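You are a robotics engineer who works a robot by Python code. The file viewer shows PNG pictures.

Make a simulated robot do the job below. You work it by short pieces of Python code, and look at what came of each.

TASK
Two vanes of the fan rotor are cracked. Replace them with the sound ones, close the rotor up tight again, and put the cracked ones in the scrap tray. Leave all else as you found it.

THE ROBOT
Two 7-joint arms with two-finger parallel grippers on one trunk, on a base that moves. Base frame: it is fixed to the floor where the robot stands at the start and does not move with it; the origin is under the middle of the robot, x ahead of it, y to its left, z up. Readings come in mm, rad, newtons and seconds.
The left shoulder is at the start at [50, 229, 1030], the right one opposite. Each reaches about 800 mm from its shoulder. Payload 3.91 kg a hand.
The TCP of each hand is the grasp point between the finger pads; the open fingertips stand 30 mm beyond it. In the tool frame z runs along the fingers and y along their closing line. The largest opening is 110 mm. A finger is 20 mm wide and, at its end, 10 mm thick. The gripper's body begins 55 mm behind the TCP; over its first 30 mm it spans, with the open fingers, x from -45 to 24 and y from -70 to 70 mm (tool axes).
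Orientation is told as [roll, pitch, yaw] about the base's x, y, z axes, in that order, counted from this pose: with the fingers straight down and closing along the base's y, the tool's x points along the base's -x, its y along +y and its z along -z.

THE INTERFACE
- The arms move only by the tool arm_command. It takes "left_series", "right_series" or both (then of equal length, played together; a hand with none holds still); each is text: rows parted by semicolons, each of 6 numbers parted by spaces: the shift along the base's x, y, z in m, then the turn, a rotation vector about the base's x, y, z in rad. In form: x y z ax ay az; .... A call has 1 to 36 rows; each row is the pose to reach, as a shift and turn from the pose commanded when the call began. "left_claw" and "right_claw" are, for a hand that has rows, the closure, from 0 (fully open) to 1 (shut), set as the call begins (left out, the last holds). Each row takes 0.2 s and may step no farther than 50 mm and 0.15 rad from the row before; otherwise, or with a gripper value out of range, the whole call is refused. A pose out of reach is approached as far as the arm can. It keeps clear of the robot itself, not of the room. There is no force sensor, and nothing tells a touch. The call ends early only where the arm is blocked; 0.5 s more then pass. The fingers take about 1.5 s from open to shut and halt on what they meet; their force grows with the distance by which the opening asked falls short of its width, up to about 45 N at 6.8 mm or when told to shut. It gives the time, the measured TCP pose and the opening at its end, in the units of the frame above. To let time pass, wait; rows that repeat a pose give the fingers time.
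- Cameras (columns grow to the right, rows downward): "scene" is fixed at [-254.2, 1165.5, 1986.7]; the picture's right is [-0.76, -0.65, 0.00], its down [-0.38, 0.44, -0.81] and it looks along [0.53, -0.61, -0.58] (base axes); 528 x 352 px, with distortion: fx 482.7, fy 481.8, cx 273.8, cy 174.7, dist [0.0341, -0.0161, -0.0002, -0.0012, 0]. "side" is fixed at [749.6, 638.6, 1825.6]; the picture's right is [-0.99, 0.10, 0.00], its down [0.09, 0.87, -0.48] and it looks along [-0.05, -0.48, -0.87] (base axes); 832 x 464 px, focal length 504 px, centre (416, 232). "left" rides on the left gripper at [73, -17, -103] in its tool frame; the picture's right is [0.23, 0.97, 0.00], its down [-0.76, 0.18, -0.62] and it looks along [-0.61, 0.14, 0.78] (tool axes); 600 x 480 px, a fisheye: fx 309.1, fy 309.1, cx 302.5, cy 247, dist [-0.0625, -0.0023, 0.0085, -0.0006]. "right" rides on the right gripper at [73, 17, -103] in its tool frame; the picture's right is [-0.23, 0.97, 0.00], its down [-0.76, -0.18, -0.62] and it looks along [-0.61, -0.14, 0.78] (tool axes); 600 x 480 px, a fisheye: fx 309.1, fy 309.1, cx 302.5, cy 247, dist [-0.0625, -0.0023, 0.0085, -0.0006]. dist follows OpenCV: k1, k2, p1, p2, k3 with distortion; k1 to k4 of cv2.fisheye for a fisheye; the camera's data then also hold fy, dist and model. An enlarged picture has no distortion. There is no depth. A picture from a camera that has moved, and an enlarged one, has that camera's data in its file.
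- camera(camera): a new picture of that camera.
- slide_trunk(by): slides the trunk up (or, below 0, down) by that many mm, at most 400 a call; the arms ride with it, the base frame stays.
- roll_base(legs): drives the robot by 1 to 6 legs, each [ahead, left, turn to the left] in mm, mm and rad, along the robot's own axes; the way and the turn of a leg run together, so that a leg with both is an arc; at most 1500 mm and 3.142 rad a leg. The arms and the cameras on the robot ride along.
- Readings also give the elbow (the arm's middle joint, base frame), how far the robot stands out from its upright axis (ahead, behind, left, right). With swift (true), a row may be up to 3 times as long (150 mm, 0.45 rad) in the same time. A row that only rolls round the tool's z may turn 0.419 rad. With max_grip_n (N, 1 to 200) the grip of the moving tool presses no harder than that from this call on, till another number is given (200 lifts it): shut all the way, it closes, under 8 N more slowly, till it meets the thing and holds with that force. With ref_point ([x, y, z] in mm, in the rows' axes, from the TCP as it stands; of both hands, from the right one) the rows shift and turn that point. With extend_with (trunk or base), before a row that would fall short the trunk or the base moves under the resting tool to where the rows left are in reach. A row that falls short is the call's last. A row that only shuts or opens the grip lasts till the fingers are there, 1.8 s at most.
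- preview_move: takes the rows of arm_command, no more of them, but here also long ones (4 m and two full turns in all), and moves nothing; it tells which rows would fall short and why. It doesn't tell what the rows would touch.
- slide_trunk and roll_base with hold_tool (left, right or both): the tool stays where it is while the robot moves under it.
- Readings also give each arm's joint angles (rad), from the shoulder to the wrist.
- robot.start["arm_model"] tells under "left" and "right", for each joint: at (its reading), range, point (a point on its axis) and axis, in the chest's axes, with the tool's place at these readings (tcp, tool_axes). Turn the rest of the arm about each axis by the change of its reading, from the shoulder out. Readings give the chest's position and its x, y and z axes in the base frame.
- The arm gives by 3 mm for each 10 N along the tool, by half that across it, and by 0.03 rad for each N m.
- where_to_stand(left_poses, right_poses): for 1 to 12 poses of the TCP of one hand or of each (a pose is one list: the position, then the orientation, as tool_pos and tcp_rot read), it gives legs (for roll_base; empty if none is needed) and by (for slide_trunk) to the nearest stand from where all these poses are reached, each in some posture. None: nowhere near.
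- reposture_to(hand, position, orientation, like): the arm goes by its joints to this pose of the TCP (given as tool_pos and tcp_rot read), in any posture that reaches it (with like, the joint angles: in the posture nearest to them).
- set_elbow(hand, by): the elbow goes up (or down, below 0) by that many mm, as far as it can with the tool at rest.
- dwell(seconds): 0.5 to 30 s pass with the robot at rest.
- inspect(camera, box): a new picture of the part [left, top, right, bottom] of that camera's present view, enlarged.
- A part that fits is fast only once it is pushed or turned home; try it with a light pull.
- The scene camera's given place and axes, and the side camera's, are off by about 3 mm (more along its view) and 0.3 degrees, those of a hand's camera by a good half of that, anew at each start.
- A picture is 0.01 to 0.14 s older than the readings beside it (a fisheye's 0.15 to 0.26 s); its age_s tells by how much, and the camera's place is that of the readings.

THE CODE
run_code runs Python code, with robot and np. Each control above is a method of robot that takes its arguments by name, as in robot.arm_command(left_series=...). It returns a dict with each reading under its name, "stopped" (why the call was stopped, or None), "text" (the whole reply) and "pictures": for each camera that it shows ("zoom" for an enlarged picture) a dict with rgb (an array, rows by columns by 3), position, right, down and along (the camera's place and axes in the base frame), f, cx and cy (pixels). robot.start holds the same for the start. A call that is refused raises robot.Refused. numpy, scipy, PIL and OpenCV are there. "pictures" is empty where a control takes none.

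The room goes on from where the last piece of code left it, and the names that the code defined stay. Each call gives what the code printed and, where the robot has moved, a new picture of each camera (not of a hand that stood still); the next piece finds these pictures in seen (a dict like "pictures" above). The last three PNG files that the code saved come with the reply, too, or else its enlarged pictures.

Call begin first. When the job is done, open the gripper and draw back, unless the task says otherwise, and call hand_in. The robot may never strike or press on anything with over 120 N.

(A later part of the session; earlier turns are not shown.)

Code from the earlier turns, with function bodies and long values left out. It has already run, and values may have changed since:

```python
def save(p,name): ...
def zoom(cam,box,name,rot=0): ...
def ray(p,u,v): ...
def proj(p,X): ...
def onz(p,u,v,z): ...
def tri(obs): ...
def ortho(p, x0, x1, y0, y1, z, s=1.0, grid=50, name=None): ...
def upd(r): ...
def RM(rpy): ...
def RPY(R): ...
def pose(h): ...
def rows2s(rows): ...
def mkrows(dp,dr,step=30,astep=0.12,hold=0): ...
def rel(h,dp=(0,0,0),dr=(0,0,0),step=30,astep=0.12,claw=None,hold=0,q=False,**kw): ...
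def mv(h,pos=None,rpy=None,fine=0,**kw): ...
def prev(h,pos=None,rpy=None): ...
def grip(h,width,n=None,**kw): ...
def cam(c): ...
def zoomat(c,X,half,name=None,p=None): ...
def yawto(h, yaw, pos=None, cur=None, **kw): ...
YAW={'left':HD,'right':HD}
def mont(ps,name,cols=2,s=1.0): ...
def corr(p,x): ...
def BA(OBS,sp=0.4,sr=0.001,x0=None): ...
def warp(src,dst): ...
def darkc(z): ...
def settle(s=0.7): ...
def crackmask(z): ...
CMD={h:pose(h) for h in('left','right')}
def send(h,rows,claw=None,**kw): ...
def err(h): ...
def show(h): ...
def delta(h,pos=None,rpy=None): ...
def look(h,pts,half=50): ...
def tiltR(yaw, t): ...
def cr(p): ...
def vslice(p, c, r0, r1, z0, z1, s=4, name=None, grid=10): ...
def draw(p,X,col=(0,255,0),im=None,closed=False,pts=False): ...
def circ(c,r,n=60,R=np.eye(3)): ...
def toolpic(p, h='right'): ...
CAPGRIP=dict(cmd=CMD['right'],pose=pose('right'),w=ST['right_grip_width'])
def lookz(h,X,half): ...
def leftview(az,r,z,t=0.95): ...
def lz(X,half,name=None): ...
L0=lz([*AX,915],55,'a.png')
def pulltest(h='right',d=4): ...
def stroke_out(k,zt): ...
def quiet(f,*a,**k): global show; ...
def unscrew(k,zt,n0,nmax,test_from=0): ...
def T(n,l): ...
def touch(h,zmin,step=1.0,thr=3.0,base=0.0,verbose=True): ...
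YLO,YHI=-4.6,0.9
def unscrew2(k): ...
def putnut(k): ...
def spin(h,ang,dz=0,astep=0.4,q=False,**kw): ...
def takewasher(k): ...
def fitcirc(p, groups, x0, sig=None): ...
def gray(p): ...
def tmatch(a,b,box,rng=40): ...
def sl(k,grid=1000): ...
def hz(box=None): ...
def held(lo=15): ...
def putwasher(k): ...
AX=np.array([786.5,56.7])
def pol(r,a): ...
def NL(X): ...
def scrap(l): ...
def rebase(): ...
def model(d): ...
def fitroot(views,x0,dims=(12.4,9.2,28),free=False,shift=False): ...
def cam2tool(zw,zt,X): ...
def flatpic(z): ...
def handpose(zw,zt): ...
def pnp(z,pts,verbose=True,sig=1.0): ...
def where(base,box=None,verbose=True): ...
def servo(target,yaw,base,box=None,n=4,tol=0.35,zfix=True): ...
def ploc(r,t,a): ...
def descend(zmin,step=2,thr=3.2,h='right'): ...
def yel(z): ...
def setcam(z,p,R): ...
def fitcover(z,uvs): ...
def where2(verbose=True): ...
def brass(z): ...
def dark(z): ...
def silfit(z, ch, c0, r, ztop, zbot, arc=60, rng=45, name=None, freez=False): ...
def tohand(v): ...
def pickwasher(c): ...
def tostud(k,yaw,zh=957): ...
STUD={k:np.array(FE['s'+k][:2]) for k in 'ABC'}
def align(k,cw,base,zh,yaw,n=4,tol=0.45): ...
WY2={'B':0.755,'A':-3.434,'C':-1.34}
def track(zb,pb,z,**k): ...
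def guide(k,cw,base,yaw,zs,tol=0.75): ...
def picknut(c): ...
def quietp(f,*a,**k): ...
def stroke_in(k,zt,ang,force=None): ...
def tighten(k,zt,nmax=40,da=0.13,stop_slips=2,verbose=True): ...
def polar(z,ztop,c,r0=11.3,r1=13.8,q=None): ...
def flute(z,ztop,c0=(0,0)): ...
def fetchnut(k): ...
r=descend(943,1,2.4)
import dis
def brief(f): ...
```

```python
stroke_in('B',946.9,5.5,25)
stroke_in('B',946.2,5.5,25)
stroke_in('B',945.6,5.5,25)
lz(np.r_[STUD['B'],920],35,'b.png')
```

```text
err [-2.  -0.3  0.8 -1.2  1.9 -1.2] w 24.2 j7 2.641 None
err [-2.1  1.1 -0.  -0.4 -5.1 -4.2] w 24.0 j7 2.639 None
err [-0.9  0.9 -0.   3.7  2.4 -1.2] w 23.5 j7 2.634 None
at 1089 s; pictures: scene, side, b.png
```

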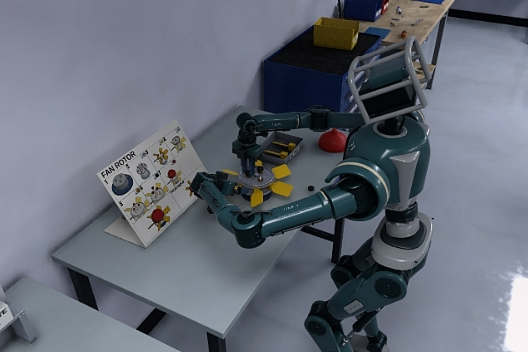

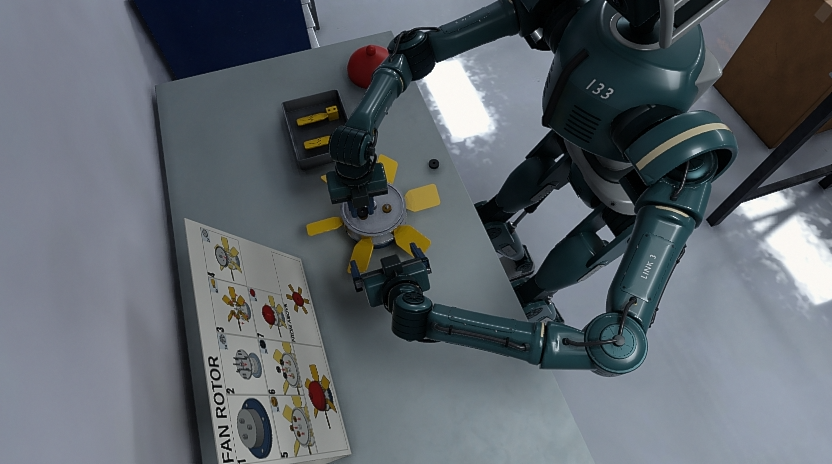

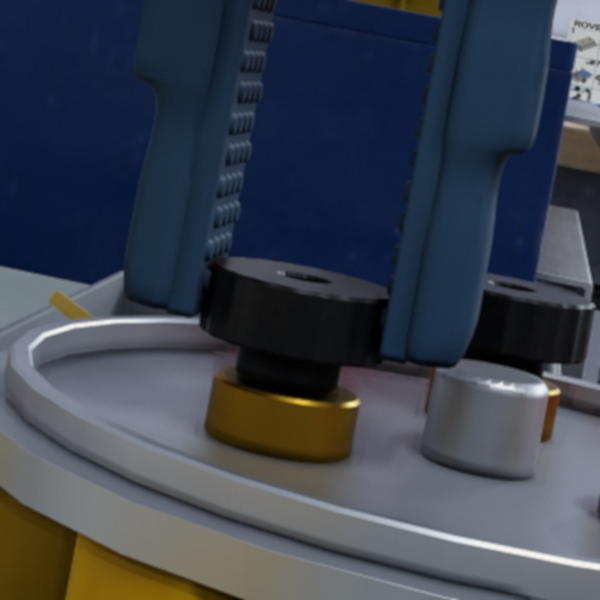

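```python
stroke_in('B',945.3,0,200)
tot,ims=tighten('B',945.3,nmax=42)
lz(np.r_[STUD['B'],920],35,'b.png')
```

```text
err [-1.2 -1.1  1.5  5.  -0.1  1. ] w 23.0 j7 -2.817 None
0.13 slip -0.002 lag -2 amp 0.18 w 23.0
0.26 slip 0.006 lag -3 amp 0.18 w 23.0
0.39 slip -0.000 lag -2 amp 0.17 w 23.0
0.52 slip 0.002 lag 3 amp 0.17 w 23.0
0.65 slip 0.000 lag 3 amp 0.17 w 23.0
0.78 slip -0.002 lag 3 amp 0.17 w 23.0
0.91 slip 0.000 lag 5 amp 0.17 w 23.0
1.04 slip 0.002 lag -5 amp 0.16 w 23.0
1.17 slip -0.000 lag 4 amp 0.16 w 23.0
1.30 slip 0.002 lag 5 amp 0.15 w 23.0
1.43 slip 0.002 lag 5 amp 0.16 w 23.0
1.56 slip 0.004 lag 7 amp 0.15 w 23.0
1.69 slip 0.003 lag 0 amp 0.15 w 23.0
1.82 slip -0.003 lag 1 amp 0.15 w 23.0
1.95 slip -0.004 lag -2 amp 0.16 w 23.0
2.08 slip 0.001 lag -5 amp 0.16 w 23.0
2.21 slip -0.009 lag 0 amp 0.16 w 23.0
2.34 slip 0.004 lag -3 amp 0.15 w 23.0
2.47 slip 0.007 lag 4 amp 0.11 w 23.0
2.60 slip -0.010 lag 2 amp 0.17 w 23.0
2.73 slip 0.016 lag 0 amp 0.17 w 22.7
2.86 slip -0.007 lag -1 amp 0.16 w 22.7
2.99 slip 0.006 lag 2 amp 0.17 w 22.7
3.12 slip 0.001 lag 0 amp 0.15 w 22.7
3.25 slip 0.005 lag 2 amp 0.16 w 22.7
3.38 slip 0.001 lag -4 amp 0.15 w 22.7
3.51 slip 0.001 lag 1 amp 0.17 w 22.7
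3.64 slip 0.000 lag 0 amp 0.18 w 22.7
3.77 slip 0.001 lag 2 amp 0.18 w 22.7
3.90 slip 0.005 lag -2 amp 0.18 w 22.7
4.03 slip -0.000 lag 0 amp 0.18 w 22.7
4.16 slip 0.001 lag 3 amp 0.17 w 22.7
4.29 slip 0.005 lag 3 amp 0.19 w 22.7
4.42 slip 0.001 lag 4 amp 0.20 w 22.7
4.55 slip 0.002 lag -3 amp 0.20 w 22.7
4.68 slip 0.002 lag 5 amp 0.20 w 22.7
4.81 slip -0.001 lag 3 amp 0.20 w 22.7
4.94 slip 0.000 lag 4 amp 0.20 w 22.7
5.07 slip 0.002 lag 6 amp 0.19 w 22.7
5.20 slip 0.002 lag 7 amp 0.19 w 22.7
5.33 slip -0.002 lag 1 amp 0.18 w 22.7
5.46 slip 0.003 lag 2 amp 0.17 w 22.7
at 1144 s; pictures: scene, side, b.png
```

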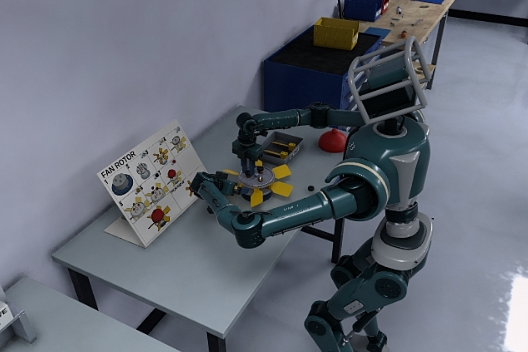

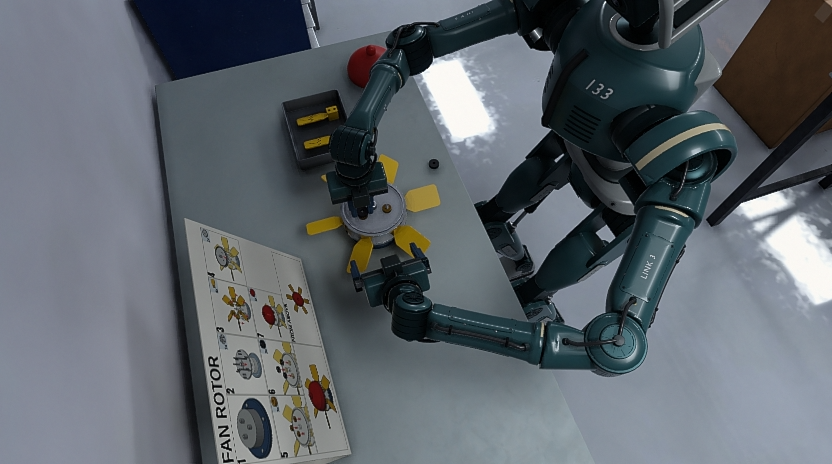

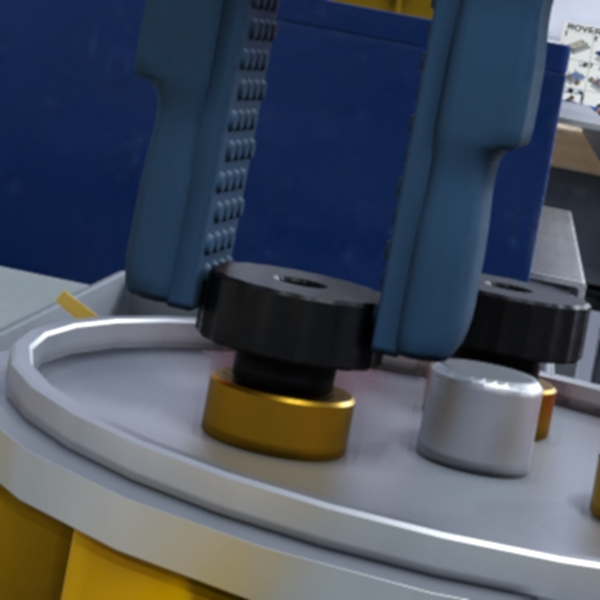

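```python
stroke_in('B',945.0,0,200)
tot,ims=tighten('B',945.0,nmax=42)
lz(np.r_[STUD['B'],920],35,'b.png')
```

```text
err [-1.5 -1.1  0.8  6.1  2.8 -3. ] w 23.2 j7 -2.819 None
0.13 slip -0.001 lag 3 amp 0.18 w 23.2
0.26 slip 0.002 lag 3 amp 0.17 w 23.2
0.39 slip 0.000 lag 5 amp 0.18 w 23.2
0.52 slip -0.002 lag 3 amp 0.18 w 23.2
0.65 slip 0.001 lag 0 amp 0.17 w 23.2
0.78 slip -0.001 lag 4 amp 0.17 w 23.2
0.91 slip 0.010 lag 22 amp 0.16 w 23.4
1.04 slip 0.133 lag 18 amp 0.14 w 24.4
1.17 slip 0.139 lag 11 amp 0.15 w 24.7
at 1160 s; pictures: scene, right, side, b.png
```

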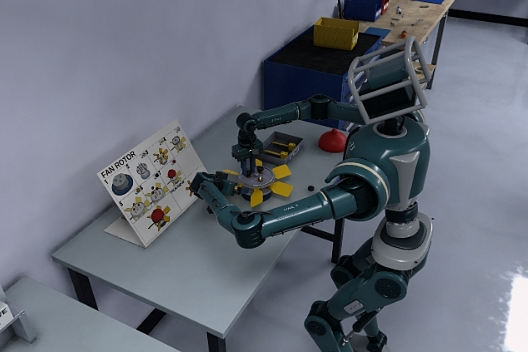

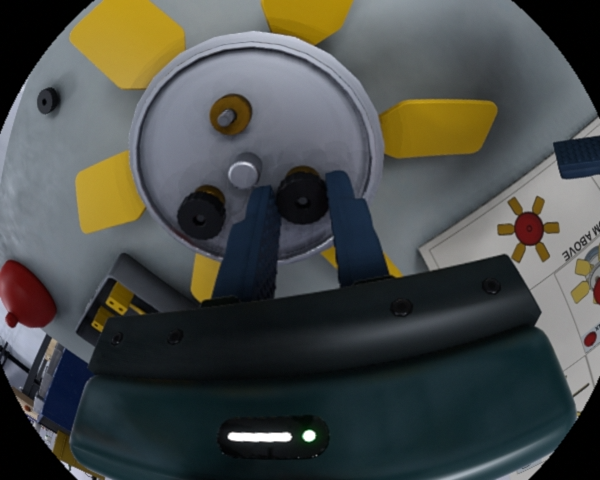

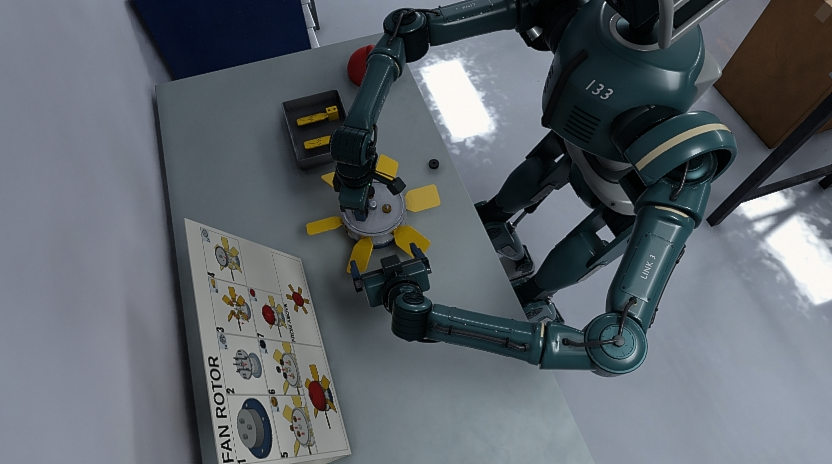

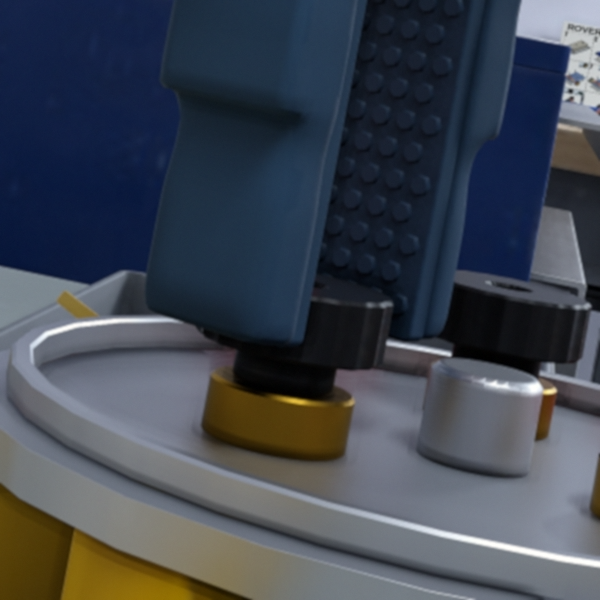

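```python
spin('right',0.02,q=True); grip('right',34)
rel('right',[0,0,30],step=8)
cn,z=fetchnut('A'); print(cn)
```

```text
right [807.9  79.3 946. ] -0.001 -0.001 -0.253 w 33.7 err [-1.4  1.8  1.1 -1.2 -0.7 -3. ] j 1.49 0.14 -1.50 1.13 -1.67 1.59 -1.67 t 1161.3 
right [807.5  77.5 974.8] -0.003 -0.001 -0.253 w 33.7 err [-1.8  0.  -0.1 -3.2 -0.2 -3. ] j 1.53 0.14 -1.47 1.14 -1.65 1.64 -1.67 t 1162.5 
fit [2.45, -1.82, 0.0] r 12.59 res 1.38
fit [0.63, 1.61, 0.0] r 12.59 res 1.66
fit [0.46, 1.22, 0.0] r 12.57 res 1.73
fit [-0.22, 0.2, 0.0] r 12.54 res 1.58
right [631.8 -95.6 856.3] 0.004 -0.002 0.224 w 24.1 err [-3.1 -0.3 -0.2  4.3 -1.1 -2. ] j 1.22 0.80 -1.59 2.20 -1.93 1.50 -1.71 t 1172.3 
fit [-0.18, 0.06, 0.0] r 12.56 res 1.47
right [632.8 -96.7 869. ] 0.004 -0.002 0.224 w 24.1 err [-2.1 -1.4  0.5  4.3 -1.1 -2. ] j 1.25 0.80 -1.57 2.22 -1.89 1.52 -1.71 t 1175.1 
nut top in hand -22.416666666666742
right [755.8  65.7 962.6] 0.001 -0.001 2.850 w 24.1 err [-1.3  0.1  1.6 -0.7  1.2  0.8] j 1.45 0.24 -1.41 1.43 -1.71 1.69 1.70 t 1186.9 
[-0.2  0.1  0. ]
at 1188 s; pictures: scene, right, side, a.png, b.png, c.png
```

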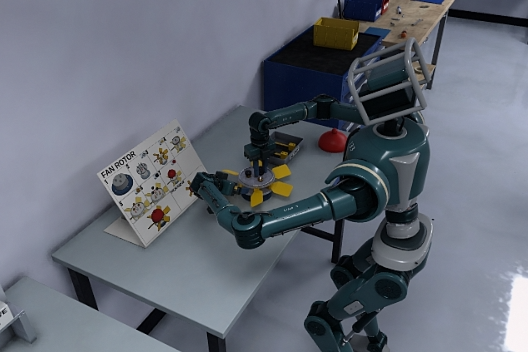

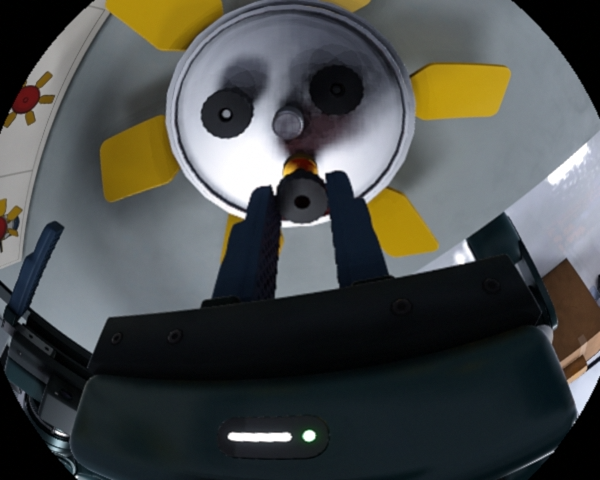

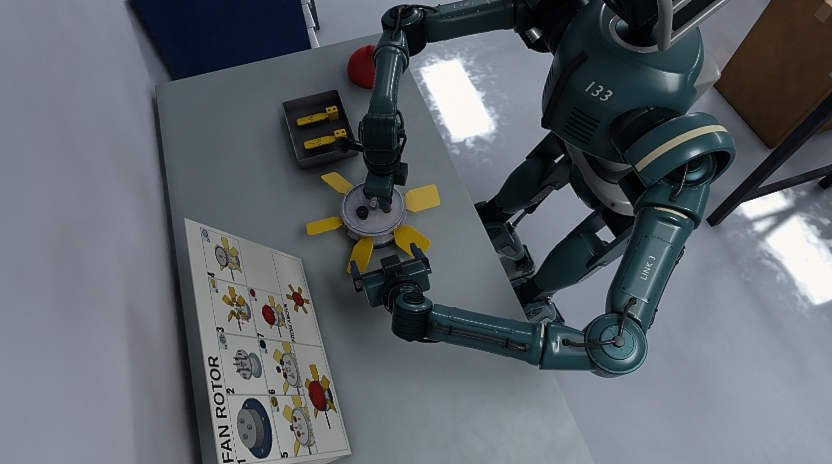

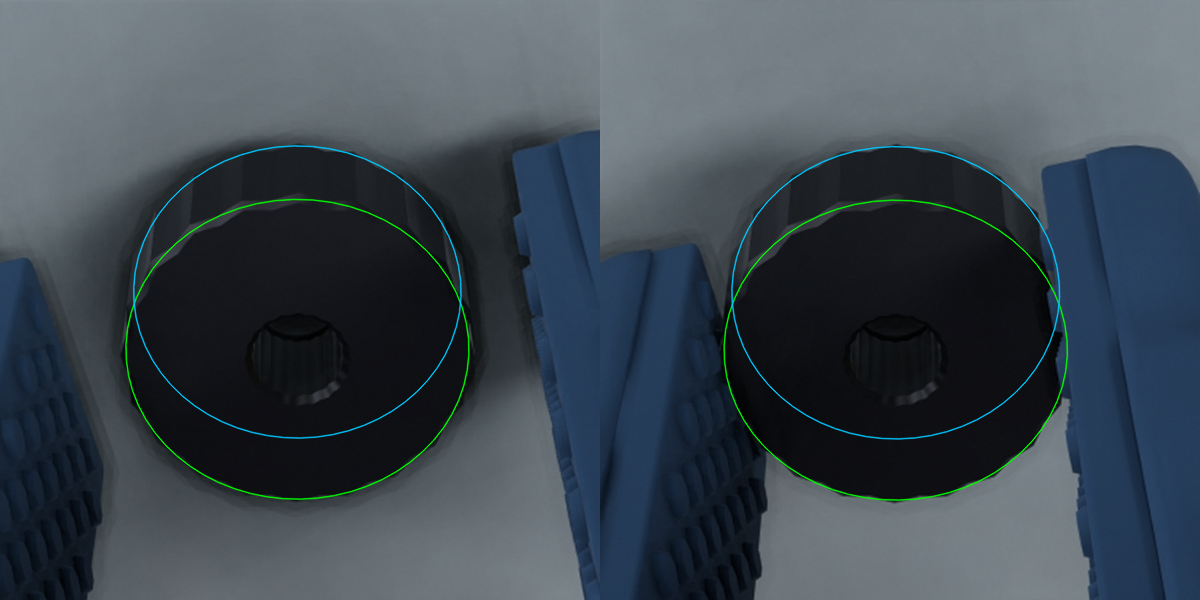

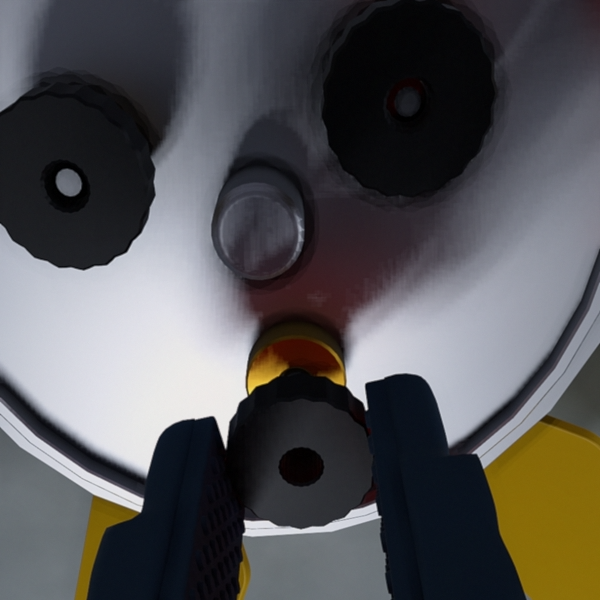

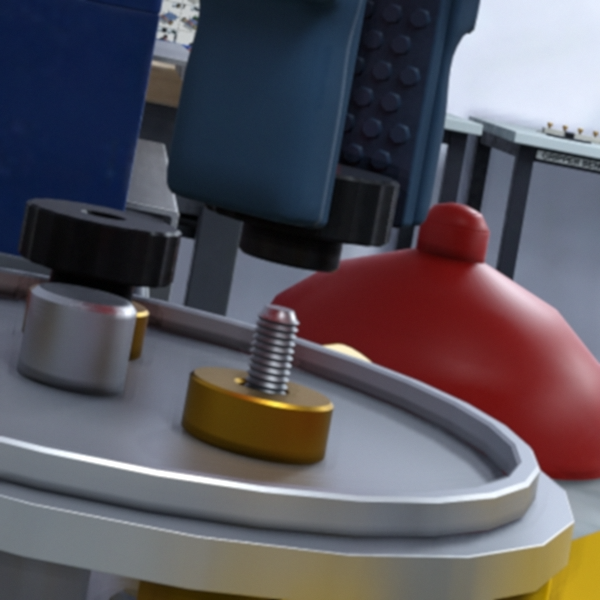

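```python
pn={'sB':(68,182),'sC':(407,102),'kn':(259,233)}
p,R=pnp(z,pn); BA=(z,pn)
ok=guide('A',cn,BA,WY2['A'],[956.5,954,951.5]); print(ok, CMD['right'][0])
lz(np.r_[STUD['A'],920],35,'b.png')
```

```text
hand [756.58, 65.54, 961.63] rpy [-0.0008, 0.0013, 2.8549] res [0.2, 3.4, -1.0, -2.6, 0.6, -0.8]
z 961.7 off 0.32 0.12 err [-1.4  0.2  1.8]
z 956.8 off 0.46 0.07 err [-2.3  0.1  1.2]
z 953.7 off 0.46 0.00 err [-1.8 -0.1  0.4]
z 951.3 off -0.11 -0.41 err [-2.5  1.   1.3] cmd [757.4  65.6 951.5]
True [757.4  65.6 951.5]
at 1193 s; pictures: scene, right, side, b.png
```

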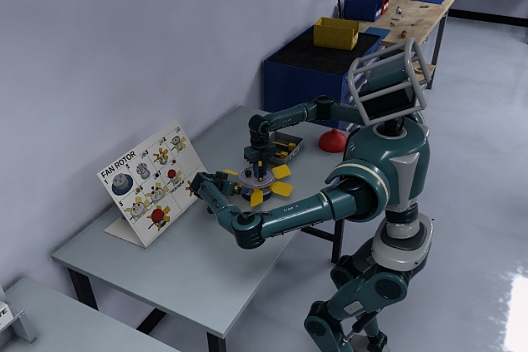

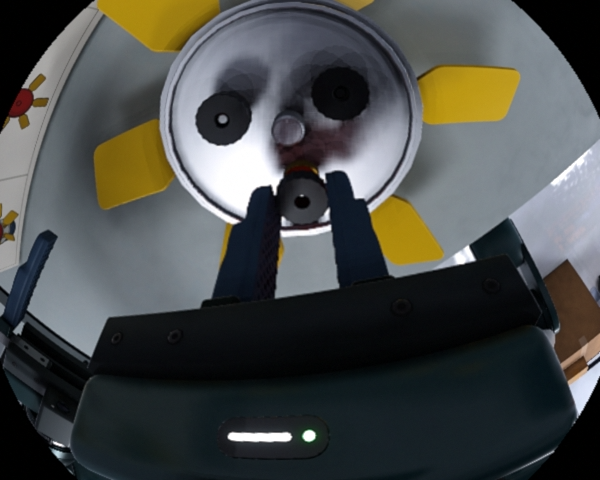

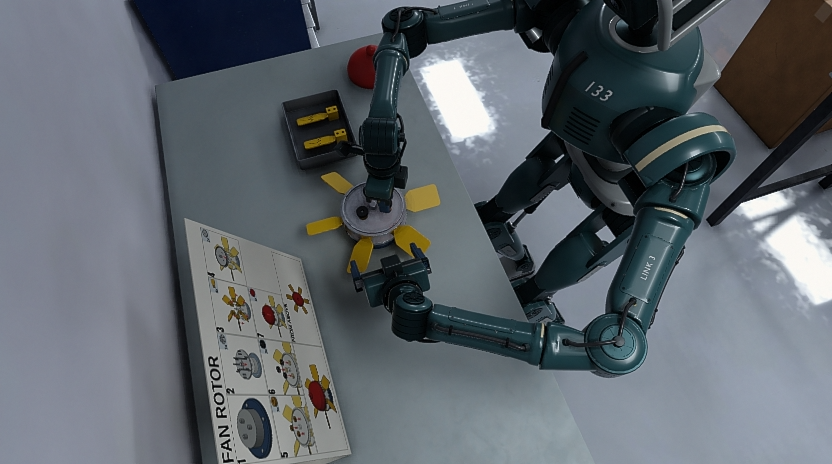

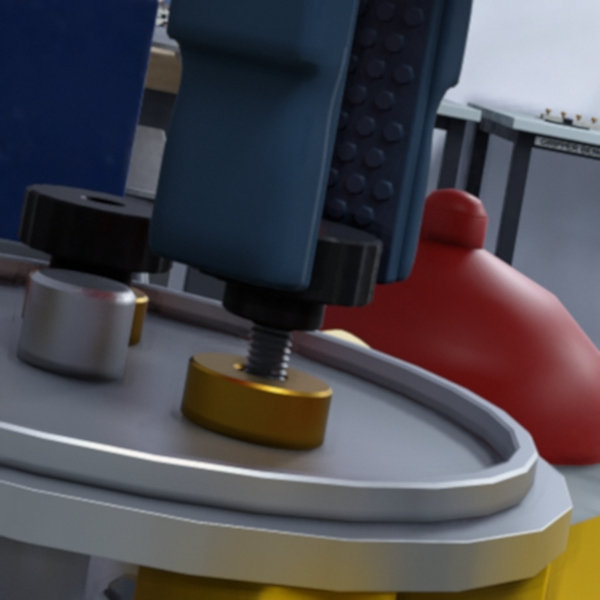

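```python
rel('right',[0,0,-1.5],q=True)
spin('right',YHI-YAW['right'],astep=0.25)
r=descend(943,1,2.4); print(r, CMD['right'][0])
lz(np.r_[STUD['A'],920],35,'b.png')
```

```text
right [755.3  64.3 950.7] 0.002 0.001 0.898 w 24.1 err [-2.1 -1.3  0.7  0.5  2.2 -2. ] j 1.52 0.25 -1.53 1.43 -1.63 1.59 -2.63 t 1197.0 
949.0:-0.1 948.0:1.1 947.0:2.1 946.0:3.1
right [756.1  66.3 949.1] 0.000 -0.003 0.895 w 24.0 err [-1.3  0.7  3.1  2.3 -1.9 -5. ] j 1.51 0.24 -1.54 1.43 -1.63 1.58 -2.62 t 1198.5 
False [757.4  65.6 946. ]
at 1199 s; pictures: scene, right, side, b.png
```

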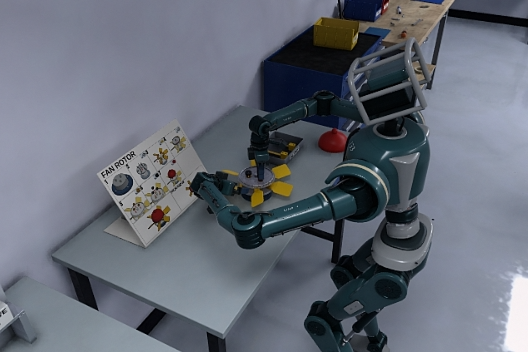

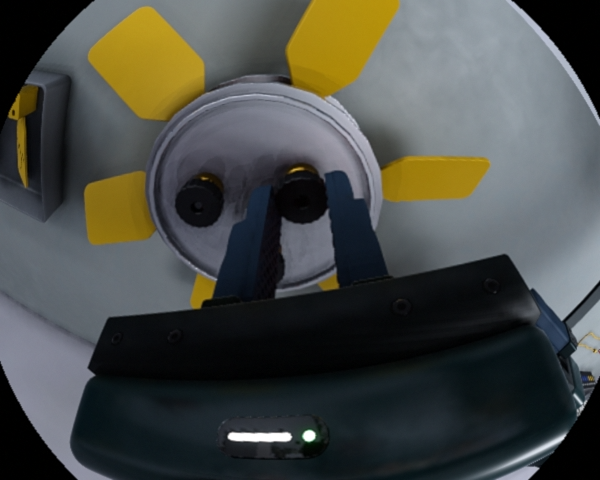

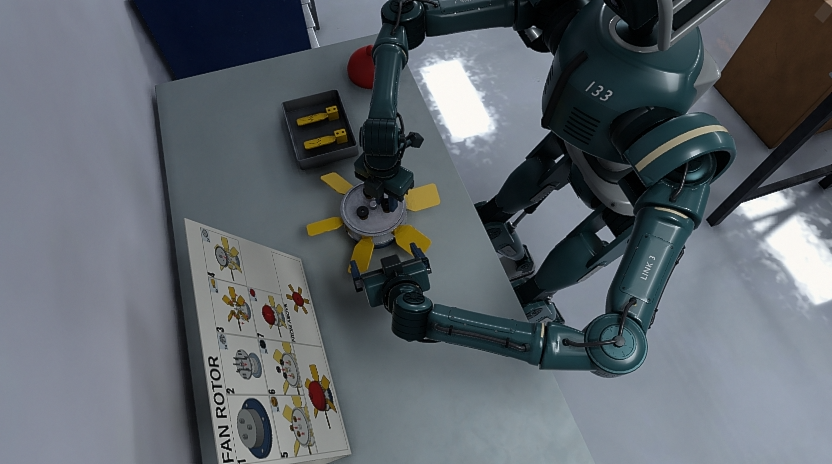

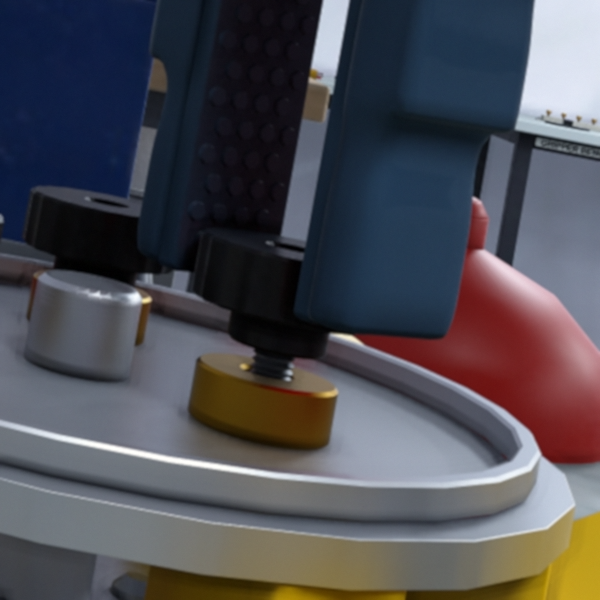

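```python
rel('right',[0,0,1.2],q=True)
spin('right',YLO-YAW['right'],dz=-0.85,astep=0.2)
print(pulltest())
rel('right',[0,0,-4])
lz(np.r_[STUD['A'],920],35,'b.png')
```

```text
right [755.1  65.6 947.2] 0.004 -0.002 1.683 w 23.5 err [-2.3 -0.   0.9  1.5  4.2 -0.2] j 1.40 0.23 -1.38 1.43 -1.76 1.70 2.86 t 1204.8 
1.3999999999999773
right [755.7  66.4 948.6] 0.000 0.000 1.685 w 23.5 err [-1.7  0.8  2.3 -0.  -0.   1.8] j 1.40 0.23 -1.38 1.43 -1.76 1.70 2.86 t 1207.0
at 1207 s; pictures: scene, right, side, b.png
```

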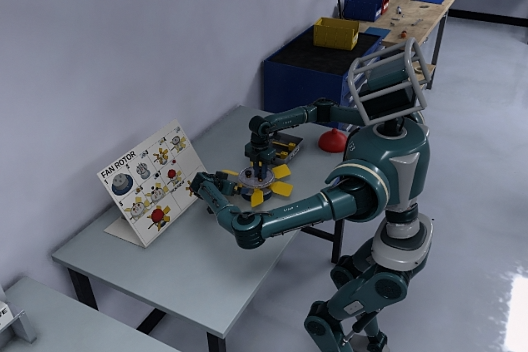

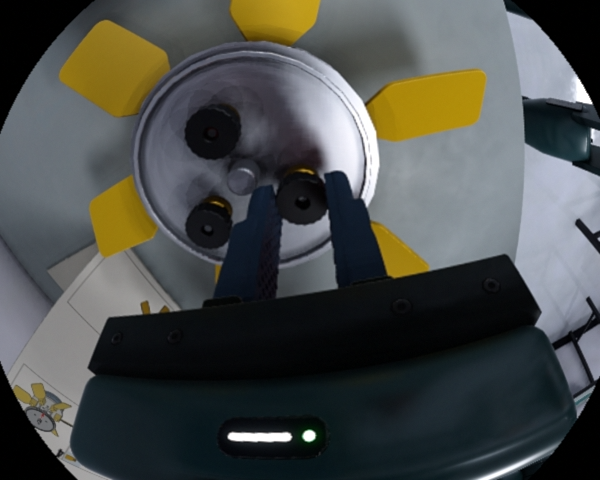

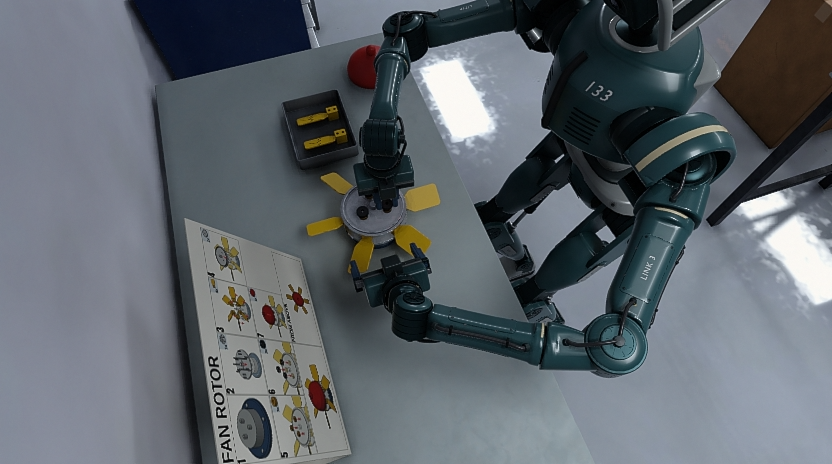

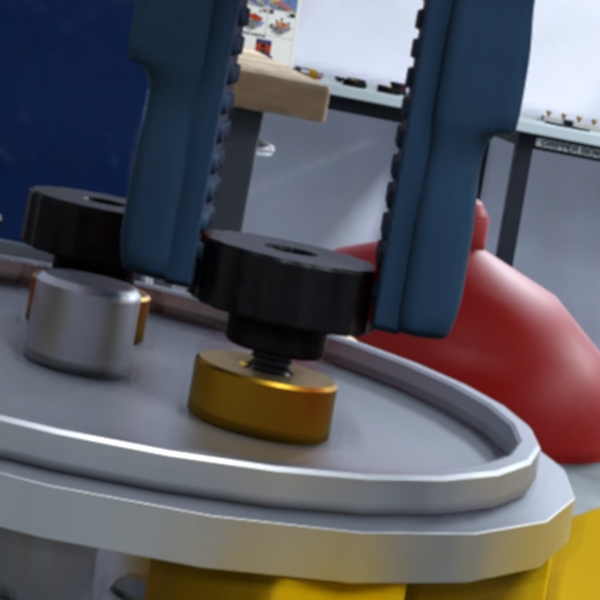

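```python
stroke_in('A',946.9,5.5,25)
stroke_in('A',946.2,5.5,25)
stroke_in('A',945.6,5.5,25)
stroke_in('A',945.2,2.8,25)
lz(np.r_[STUD['A'],920],35,'b.png')
stroke_in('A',944.9,0,200)
tot,ims=tighten('A',944.9,nmax=42)
lz(np.r_[STUD['A'],920],35,'c.png')
```

```text
err [-1.1 -0.3  0.1 -1.  -0.1  1.8] w 23.0 j7 2.862 None
err [-2.9 -0.6 -0.5 -1.  -0.1 -2.2] w 23.2 j7 2.864 None
err [-2.8  1.   1.6  2.8  2.3 -2.2] w 23.2 j7 2.864 None
err [-1.2  0.8  0.3  3.2 -0.  -3. ] w 23.6 j7 0.175 None
err [-1.3  1.4  0.3  3.1  3.9 -2. ] w 24.6 j7 -2.627 None
0.13 slip -0.001 lag 2 amp 0.17 w 24.6
0.26 slip -0.002 lag 1 amp 0.16 w 24.6
0.39 slip 0.003 lag 3 amp 0.17 w 24.6
0.52 slip -0.002 lag 3 amp 0.17 w 24.6
0.65 slip -0.001 lag 0 amp 0.17 w 24.6
0.78 slip 0.002 lag 2 amp 0.17 w 24.6
0.91 slip 0.004 lag 3 amp 0.16 w 24.6
1.04 slip 0.002 lag 3 amp 0.15 w 24.6
1.17 slip 0.001 lag 6 amp 0.14 w 24.6
1.30 slip -0.003 lag 4 amp 0.14 w 24.6
1.43 slip -0.003 lag 3 amp 0.15 w 24.6
1.56 slip 0.002 lag 5 amp 0.13 w 24.6
1.69 slip 0.008 lag 4 amp 0.11 w 24.6
1.82 slip -0.007 lag 3 amp 0.15 w 24.6
1.95 slip -0.000 lag 4 amp 0.15 w 24.6
2.08 slip 0.001 lag 5 amp 0.16 w 24.6
2.21 slip -0.001 lag 3 amp 0.16 w 24.6
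2.34 slip 0.000 lag 3 amp 0.17 w 24.6
2.47 slip 0.002 lag 4 amp 0.18 w 24.6
2.60 slip 0.004 lag 2 amp 0.18 w 24.6
2.73 slip -0.002 lag 4 amp 0.18 w 24.6
2.86 slip 0.004 lag 5 amp 0.18 w 24.6
2.99 slip 0.002 lag 9 amp 0.18 w 24.6
3.12 slip 0.009 lag 3 amp 0.18 w 24.6
3.25 slip 0.010 lag 7 amp 0.18 w 24.7
3.38 slip 0.081 lag 7 amp 0.18 w 24.6
3.51 slip 0.112 lag 3 amp 0.18 w 23.9
at 1282 s; pictures: scene, right, side, b.png, c.png
```

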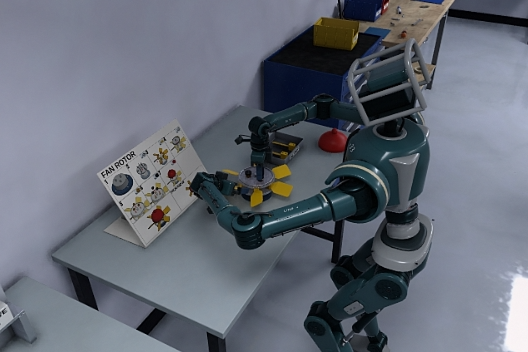

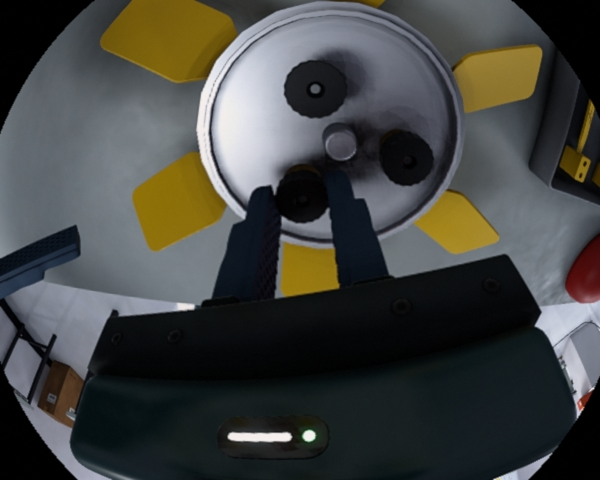

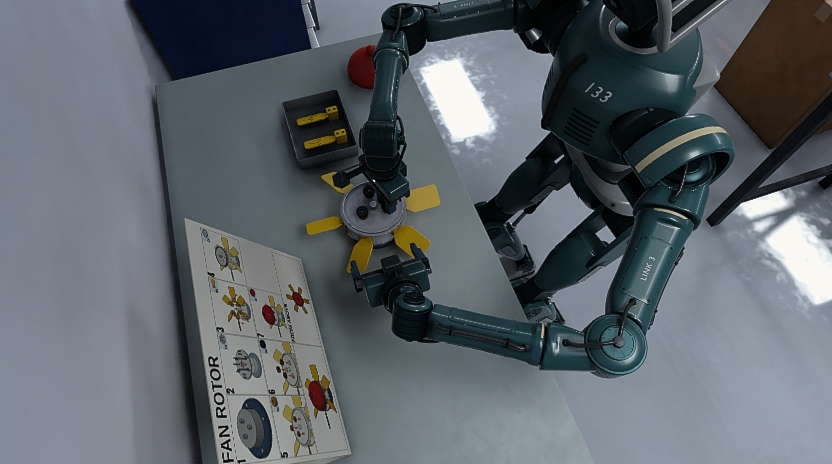

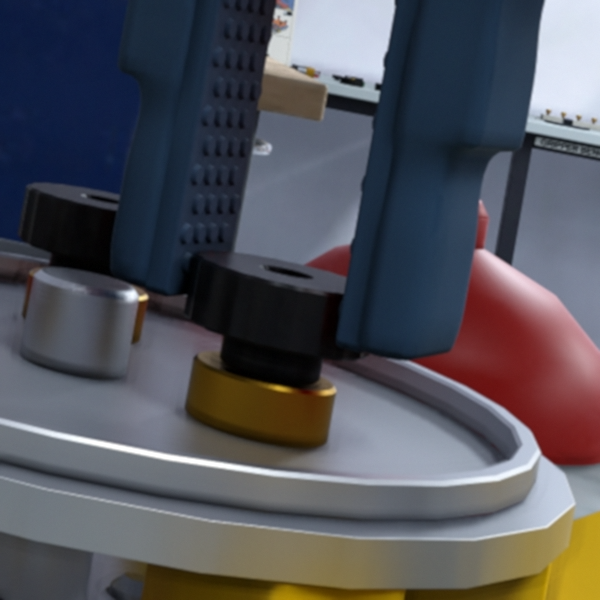

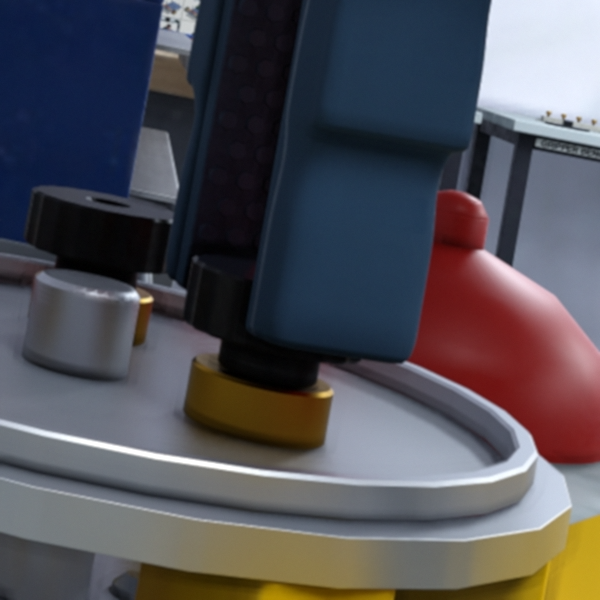

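```python
tot,ims=tighten('A',944.9,nmax=10,da=0.07,stop_slips=99)
```

```text
0.07 slip 0.065 lag 4 amp 0.18 w 24.0
0.14 slip 0.082 lag -4 amp 0.16 w 23.1
0.21 slip 0.064 lag -1 amp 0.18 w 23.2
0.28 slip 0.042 lag 4 amp 0.19 w 23.1
0.35 slip 0.001 lag 10 amp 0.19 w 23.1
0.42 slip 0.000 lag 5 amp 0.19 w 23.1
0.49 slip 0.003 lag 13 amp 0.19 w 23.1
0.56 slip 0.039 lag 27 amp 0.20 w 23.4
0.63 slip 0.075 lag 22 amp 0.18 w 24.1
0.70 slip 0.078 lag 23 amp 0.17 w 24.1
at 1293 s; pictures: scene, right, side, 2081_zoom.png, 2084_zoom.png, 2087_zoom.png
```

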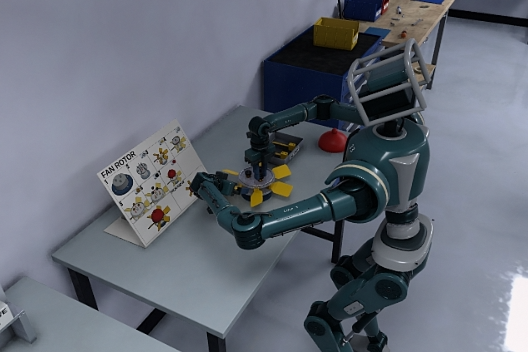

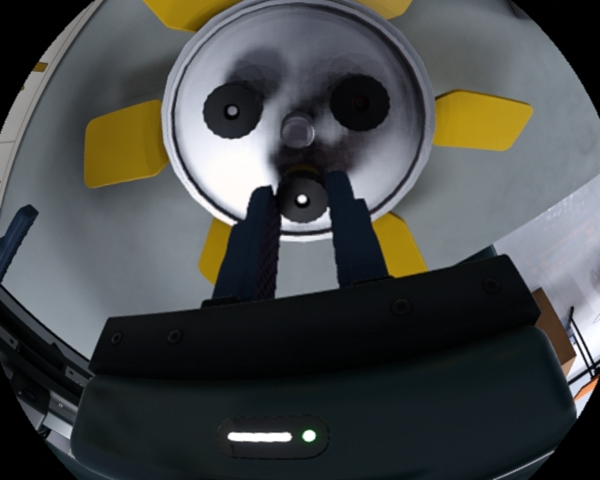

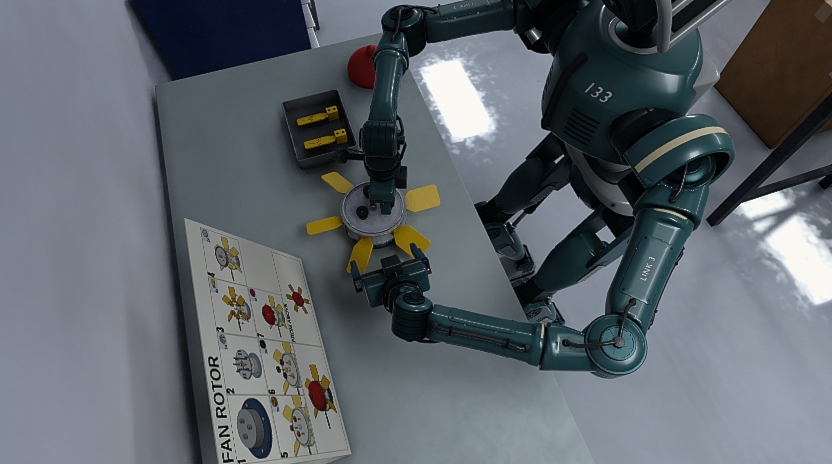

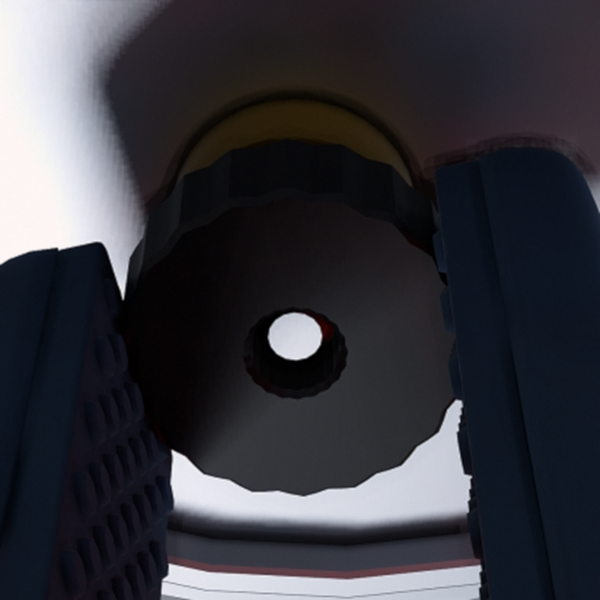

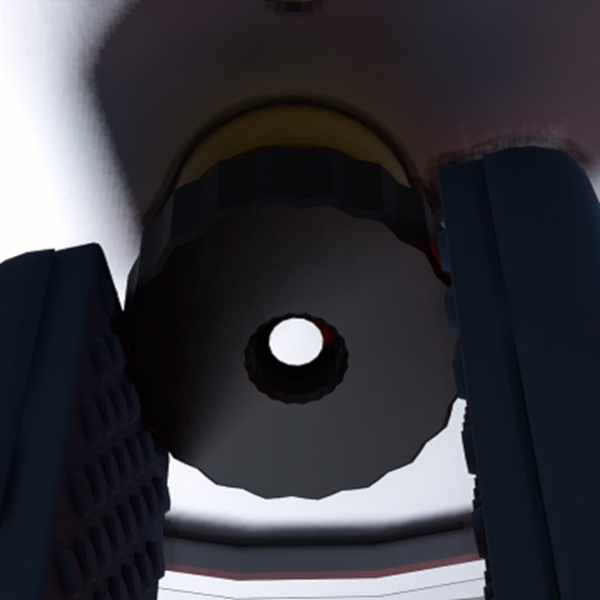

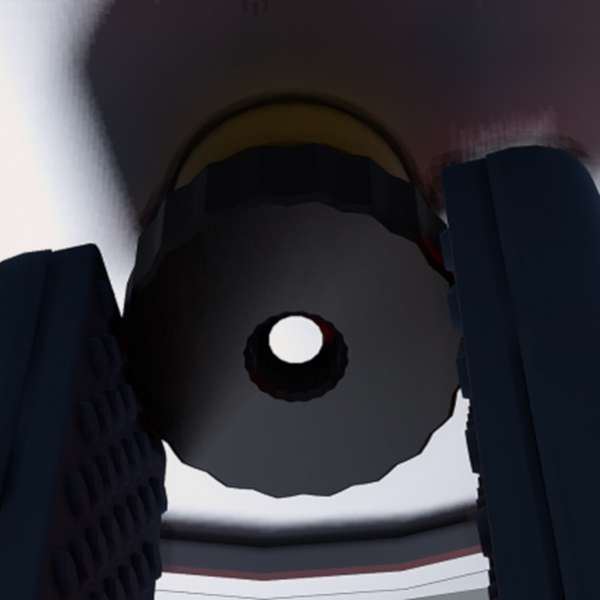

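```python
spin('right',0.025,q=True); grip('right',34)
rel('right',[0,0,22],step=8,q=True)
yawto('right',YHI,[*STUD['C'],967],q=True)
mv('right',[STUD['C'][0]+0.4,STUD['C'][1]-0.3,945.0],step=5)
stroke_in('C',944.9,0,200)
tot,ims=tighten('C',944.9,nmax=12,da=0.07,stop_slips=99)
lz(np.r_[STUD['C'],920],35,'c.png')
```

```text
right [755.9  66.3 944.3] 0.007 0.004 2.995 w 34.2 err [-1.6  1.  -0.2 -7.5 -2.9 -3.2] j 1.46 0.24 -1.46 1.43 -1.70 1.64 1.56 t 1293.6 
right [791.4  27.3 946.3] 0.000 -0.002 0.901 w 34.2 err [-2.5  0.8  1.3  1.6 -1.2  1. ] j 1.51 0.34 -1.52 1.41 -1.64 1.59 -2.75 t 1304.0 
err [-2.2  0.5  1.3  1.6 -1.2  1. ] w 24.5 j7 -2.747 None
0.07 slip 0.057 lag 6 amp 0.17 w 24.5
0.14 slip 0.076 lag 0 amp 0.17 w 23.9
0.21 slip 0.079 lag -7 amp 0.17 w 23.3
0.28 slip 0.043 lag 7 amp 0.17 w 23.1
0.35 slip 0.063 lag 20 amp 0.14 w 23.0
0.42 slip 0.073 lag 23 amp 0.16 w 23.6
0.49 slip 0.073 lag 19 amp 0.17 w 24.1
0.56 slip 0.075 lag 15 amp 0.16 w 24.4
0.63 slip 0.077 lag 14 amp 0.16 w 24.7
0.70 slip 0.071 lag 12 amp 0.16 w 24.8
0.77 slip 0.073 lag 5 amp 0.15 w 24.7
0.84 slip 0.071 lag 4 amp 0.16 w 24.4
at 1319 s; pictures: scene, right, side, c.png
```

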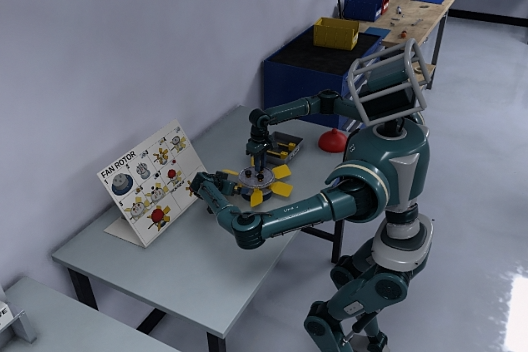

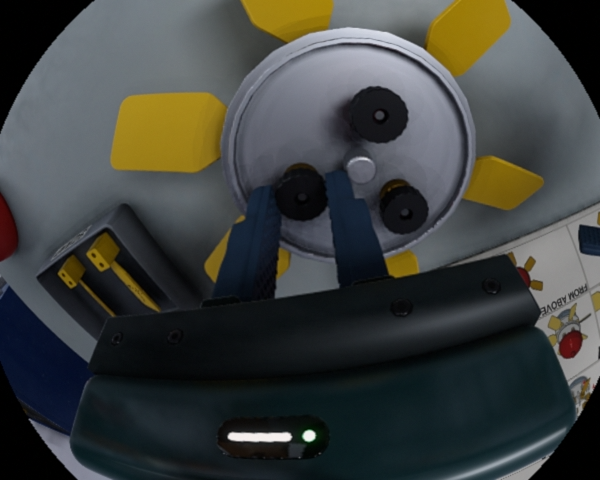

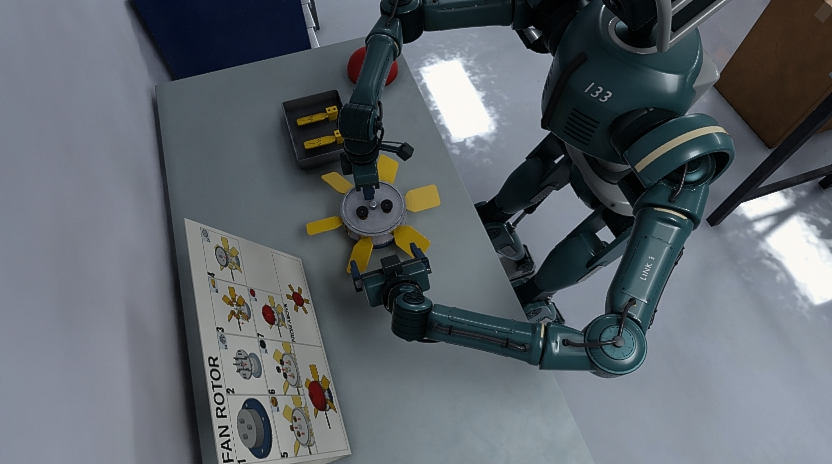

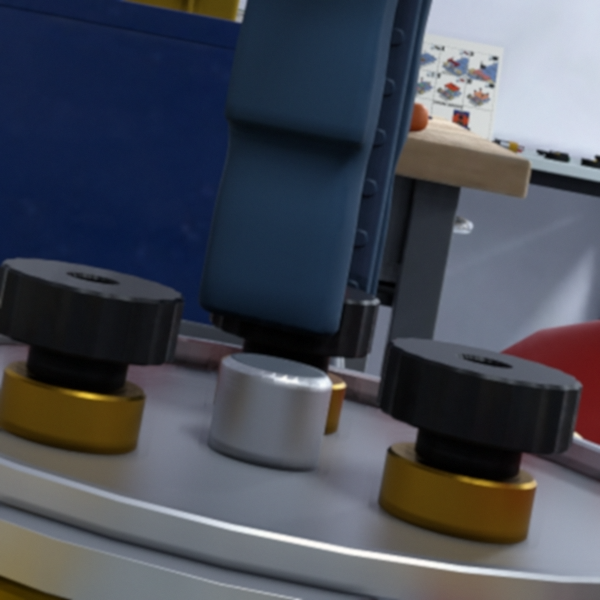

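```python
grip('right',34)
rel('right',[0,0,22],step=8,q=True)
yawto('right',YHI,[*STUD['B'],967],q=True)
mv('right',[STUD['B'][0]+0.4,STUD['B'][1]-0.3,945.0],step=5)
stroke_in('B',944.9,0,200)
tot,ims=tighten('B',944.9,nmax=11,da=0.07,stop_slips=99)
grip('right',34)
rel('right',[0,0,60],step=8)
settle()
lz(np.r_[AX[0],AX[1],912],60,'c.png')
print(type(L0), type(CAPGRIP), CAPGRIP.keys() if isinstance(CAPGRIP,dict) else None)
```

```text
right [792.3  26.9 945.8] 0.005 0.002 0.057 w 34.2 err [-1.6  0.4  1.   4.9  2.3 -3. ] j 1.49 0.34 -1.50 1.40 -1.65 1.60 -1.91 t 1319.1 
right [809.3  76.8 947. ] 0.009 0.004 0.899 w 34.2 err [ 0.  -0.7  2.   2.5  9.5 -1. ] j 1.51 0.14 -1.52 1.13 -1.64 1.59 -2.83 t 1323.4 
err [ 0.  -0.7  2.3  2.5  9.5 -1. ] w 23.0 j7 -2.826 None
0.07 slip 0.048 lag 15 amp 0.15 w 23.2
0.14 slip 0.071 lag 18 amp 0.16 w 23.3
0.21 slip 0.071 lag 21 amp 0.16 w 24.0
0.28 slip 0.068 lag 18 amp 0.16 w 24.2
0.35 slip 0.071 lag 18 amp 0.16 w 24.4
0.42 slip 0.077 lag 15 amp 0.16 w 24.6
0.49 slip 0.075 lag 12 amp 0.16 w 24.5
0.56 slip 0.064 lag 9 amp 0.16 w 24.7
0.63 slip 0.079 lag 4 amp 0.16 w 24.1
0.70 slip 0.073 lag 0 amp 0.15 w 23.7
0.77 slip 0.073 lag 3 amp 0.15 w 23.1
right [806.5  77.5 945.4] 0.001 0.000 0.131 w 34.3 err [-2.8  0.   0.6  1.   0.1  1. ] j 1.50 0.15 -1.51 1.15 -1.65 1.59 -2.05 t 1337.6 
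right [ 808.3   78.5 1005.8] 0.002 0.000 0.133 w 34.3 err [-1.   1.   1.   2.   0.3  3. ] j 1.60 0.14 -1.46 1.13 -1.59 1.68 -2.06 t 1339.6 
<class 'dict'> <class 'dict'> dict_keys(['cmd', 'pose', 'w', 'z'])
at 1340 s; pictures: scene, right, side, c.png
```

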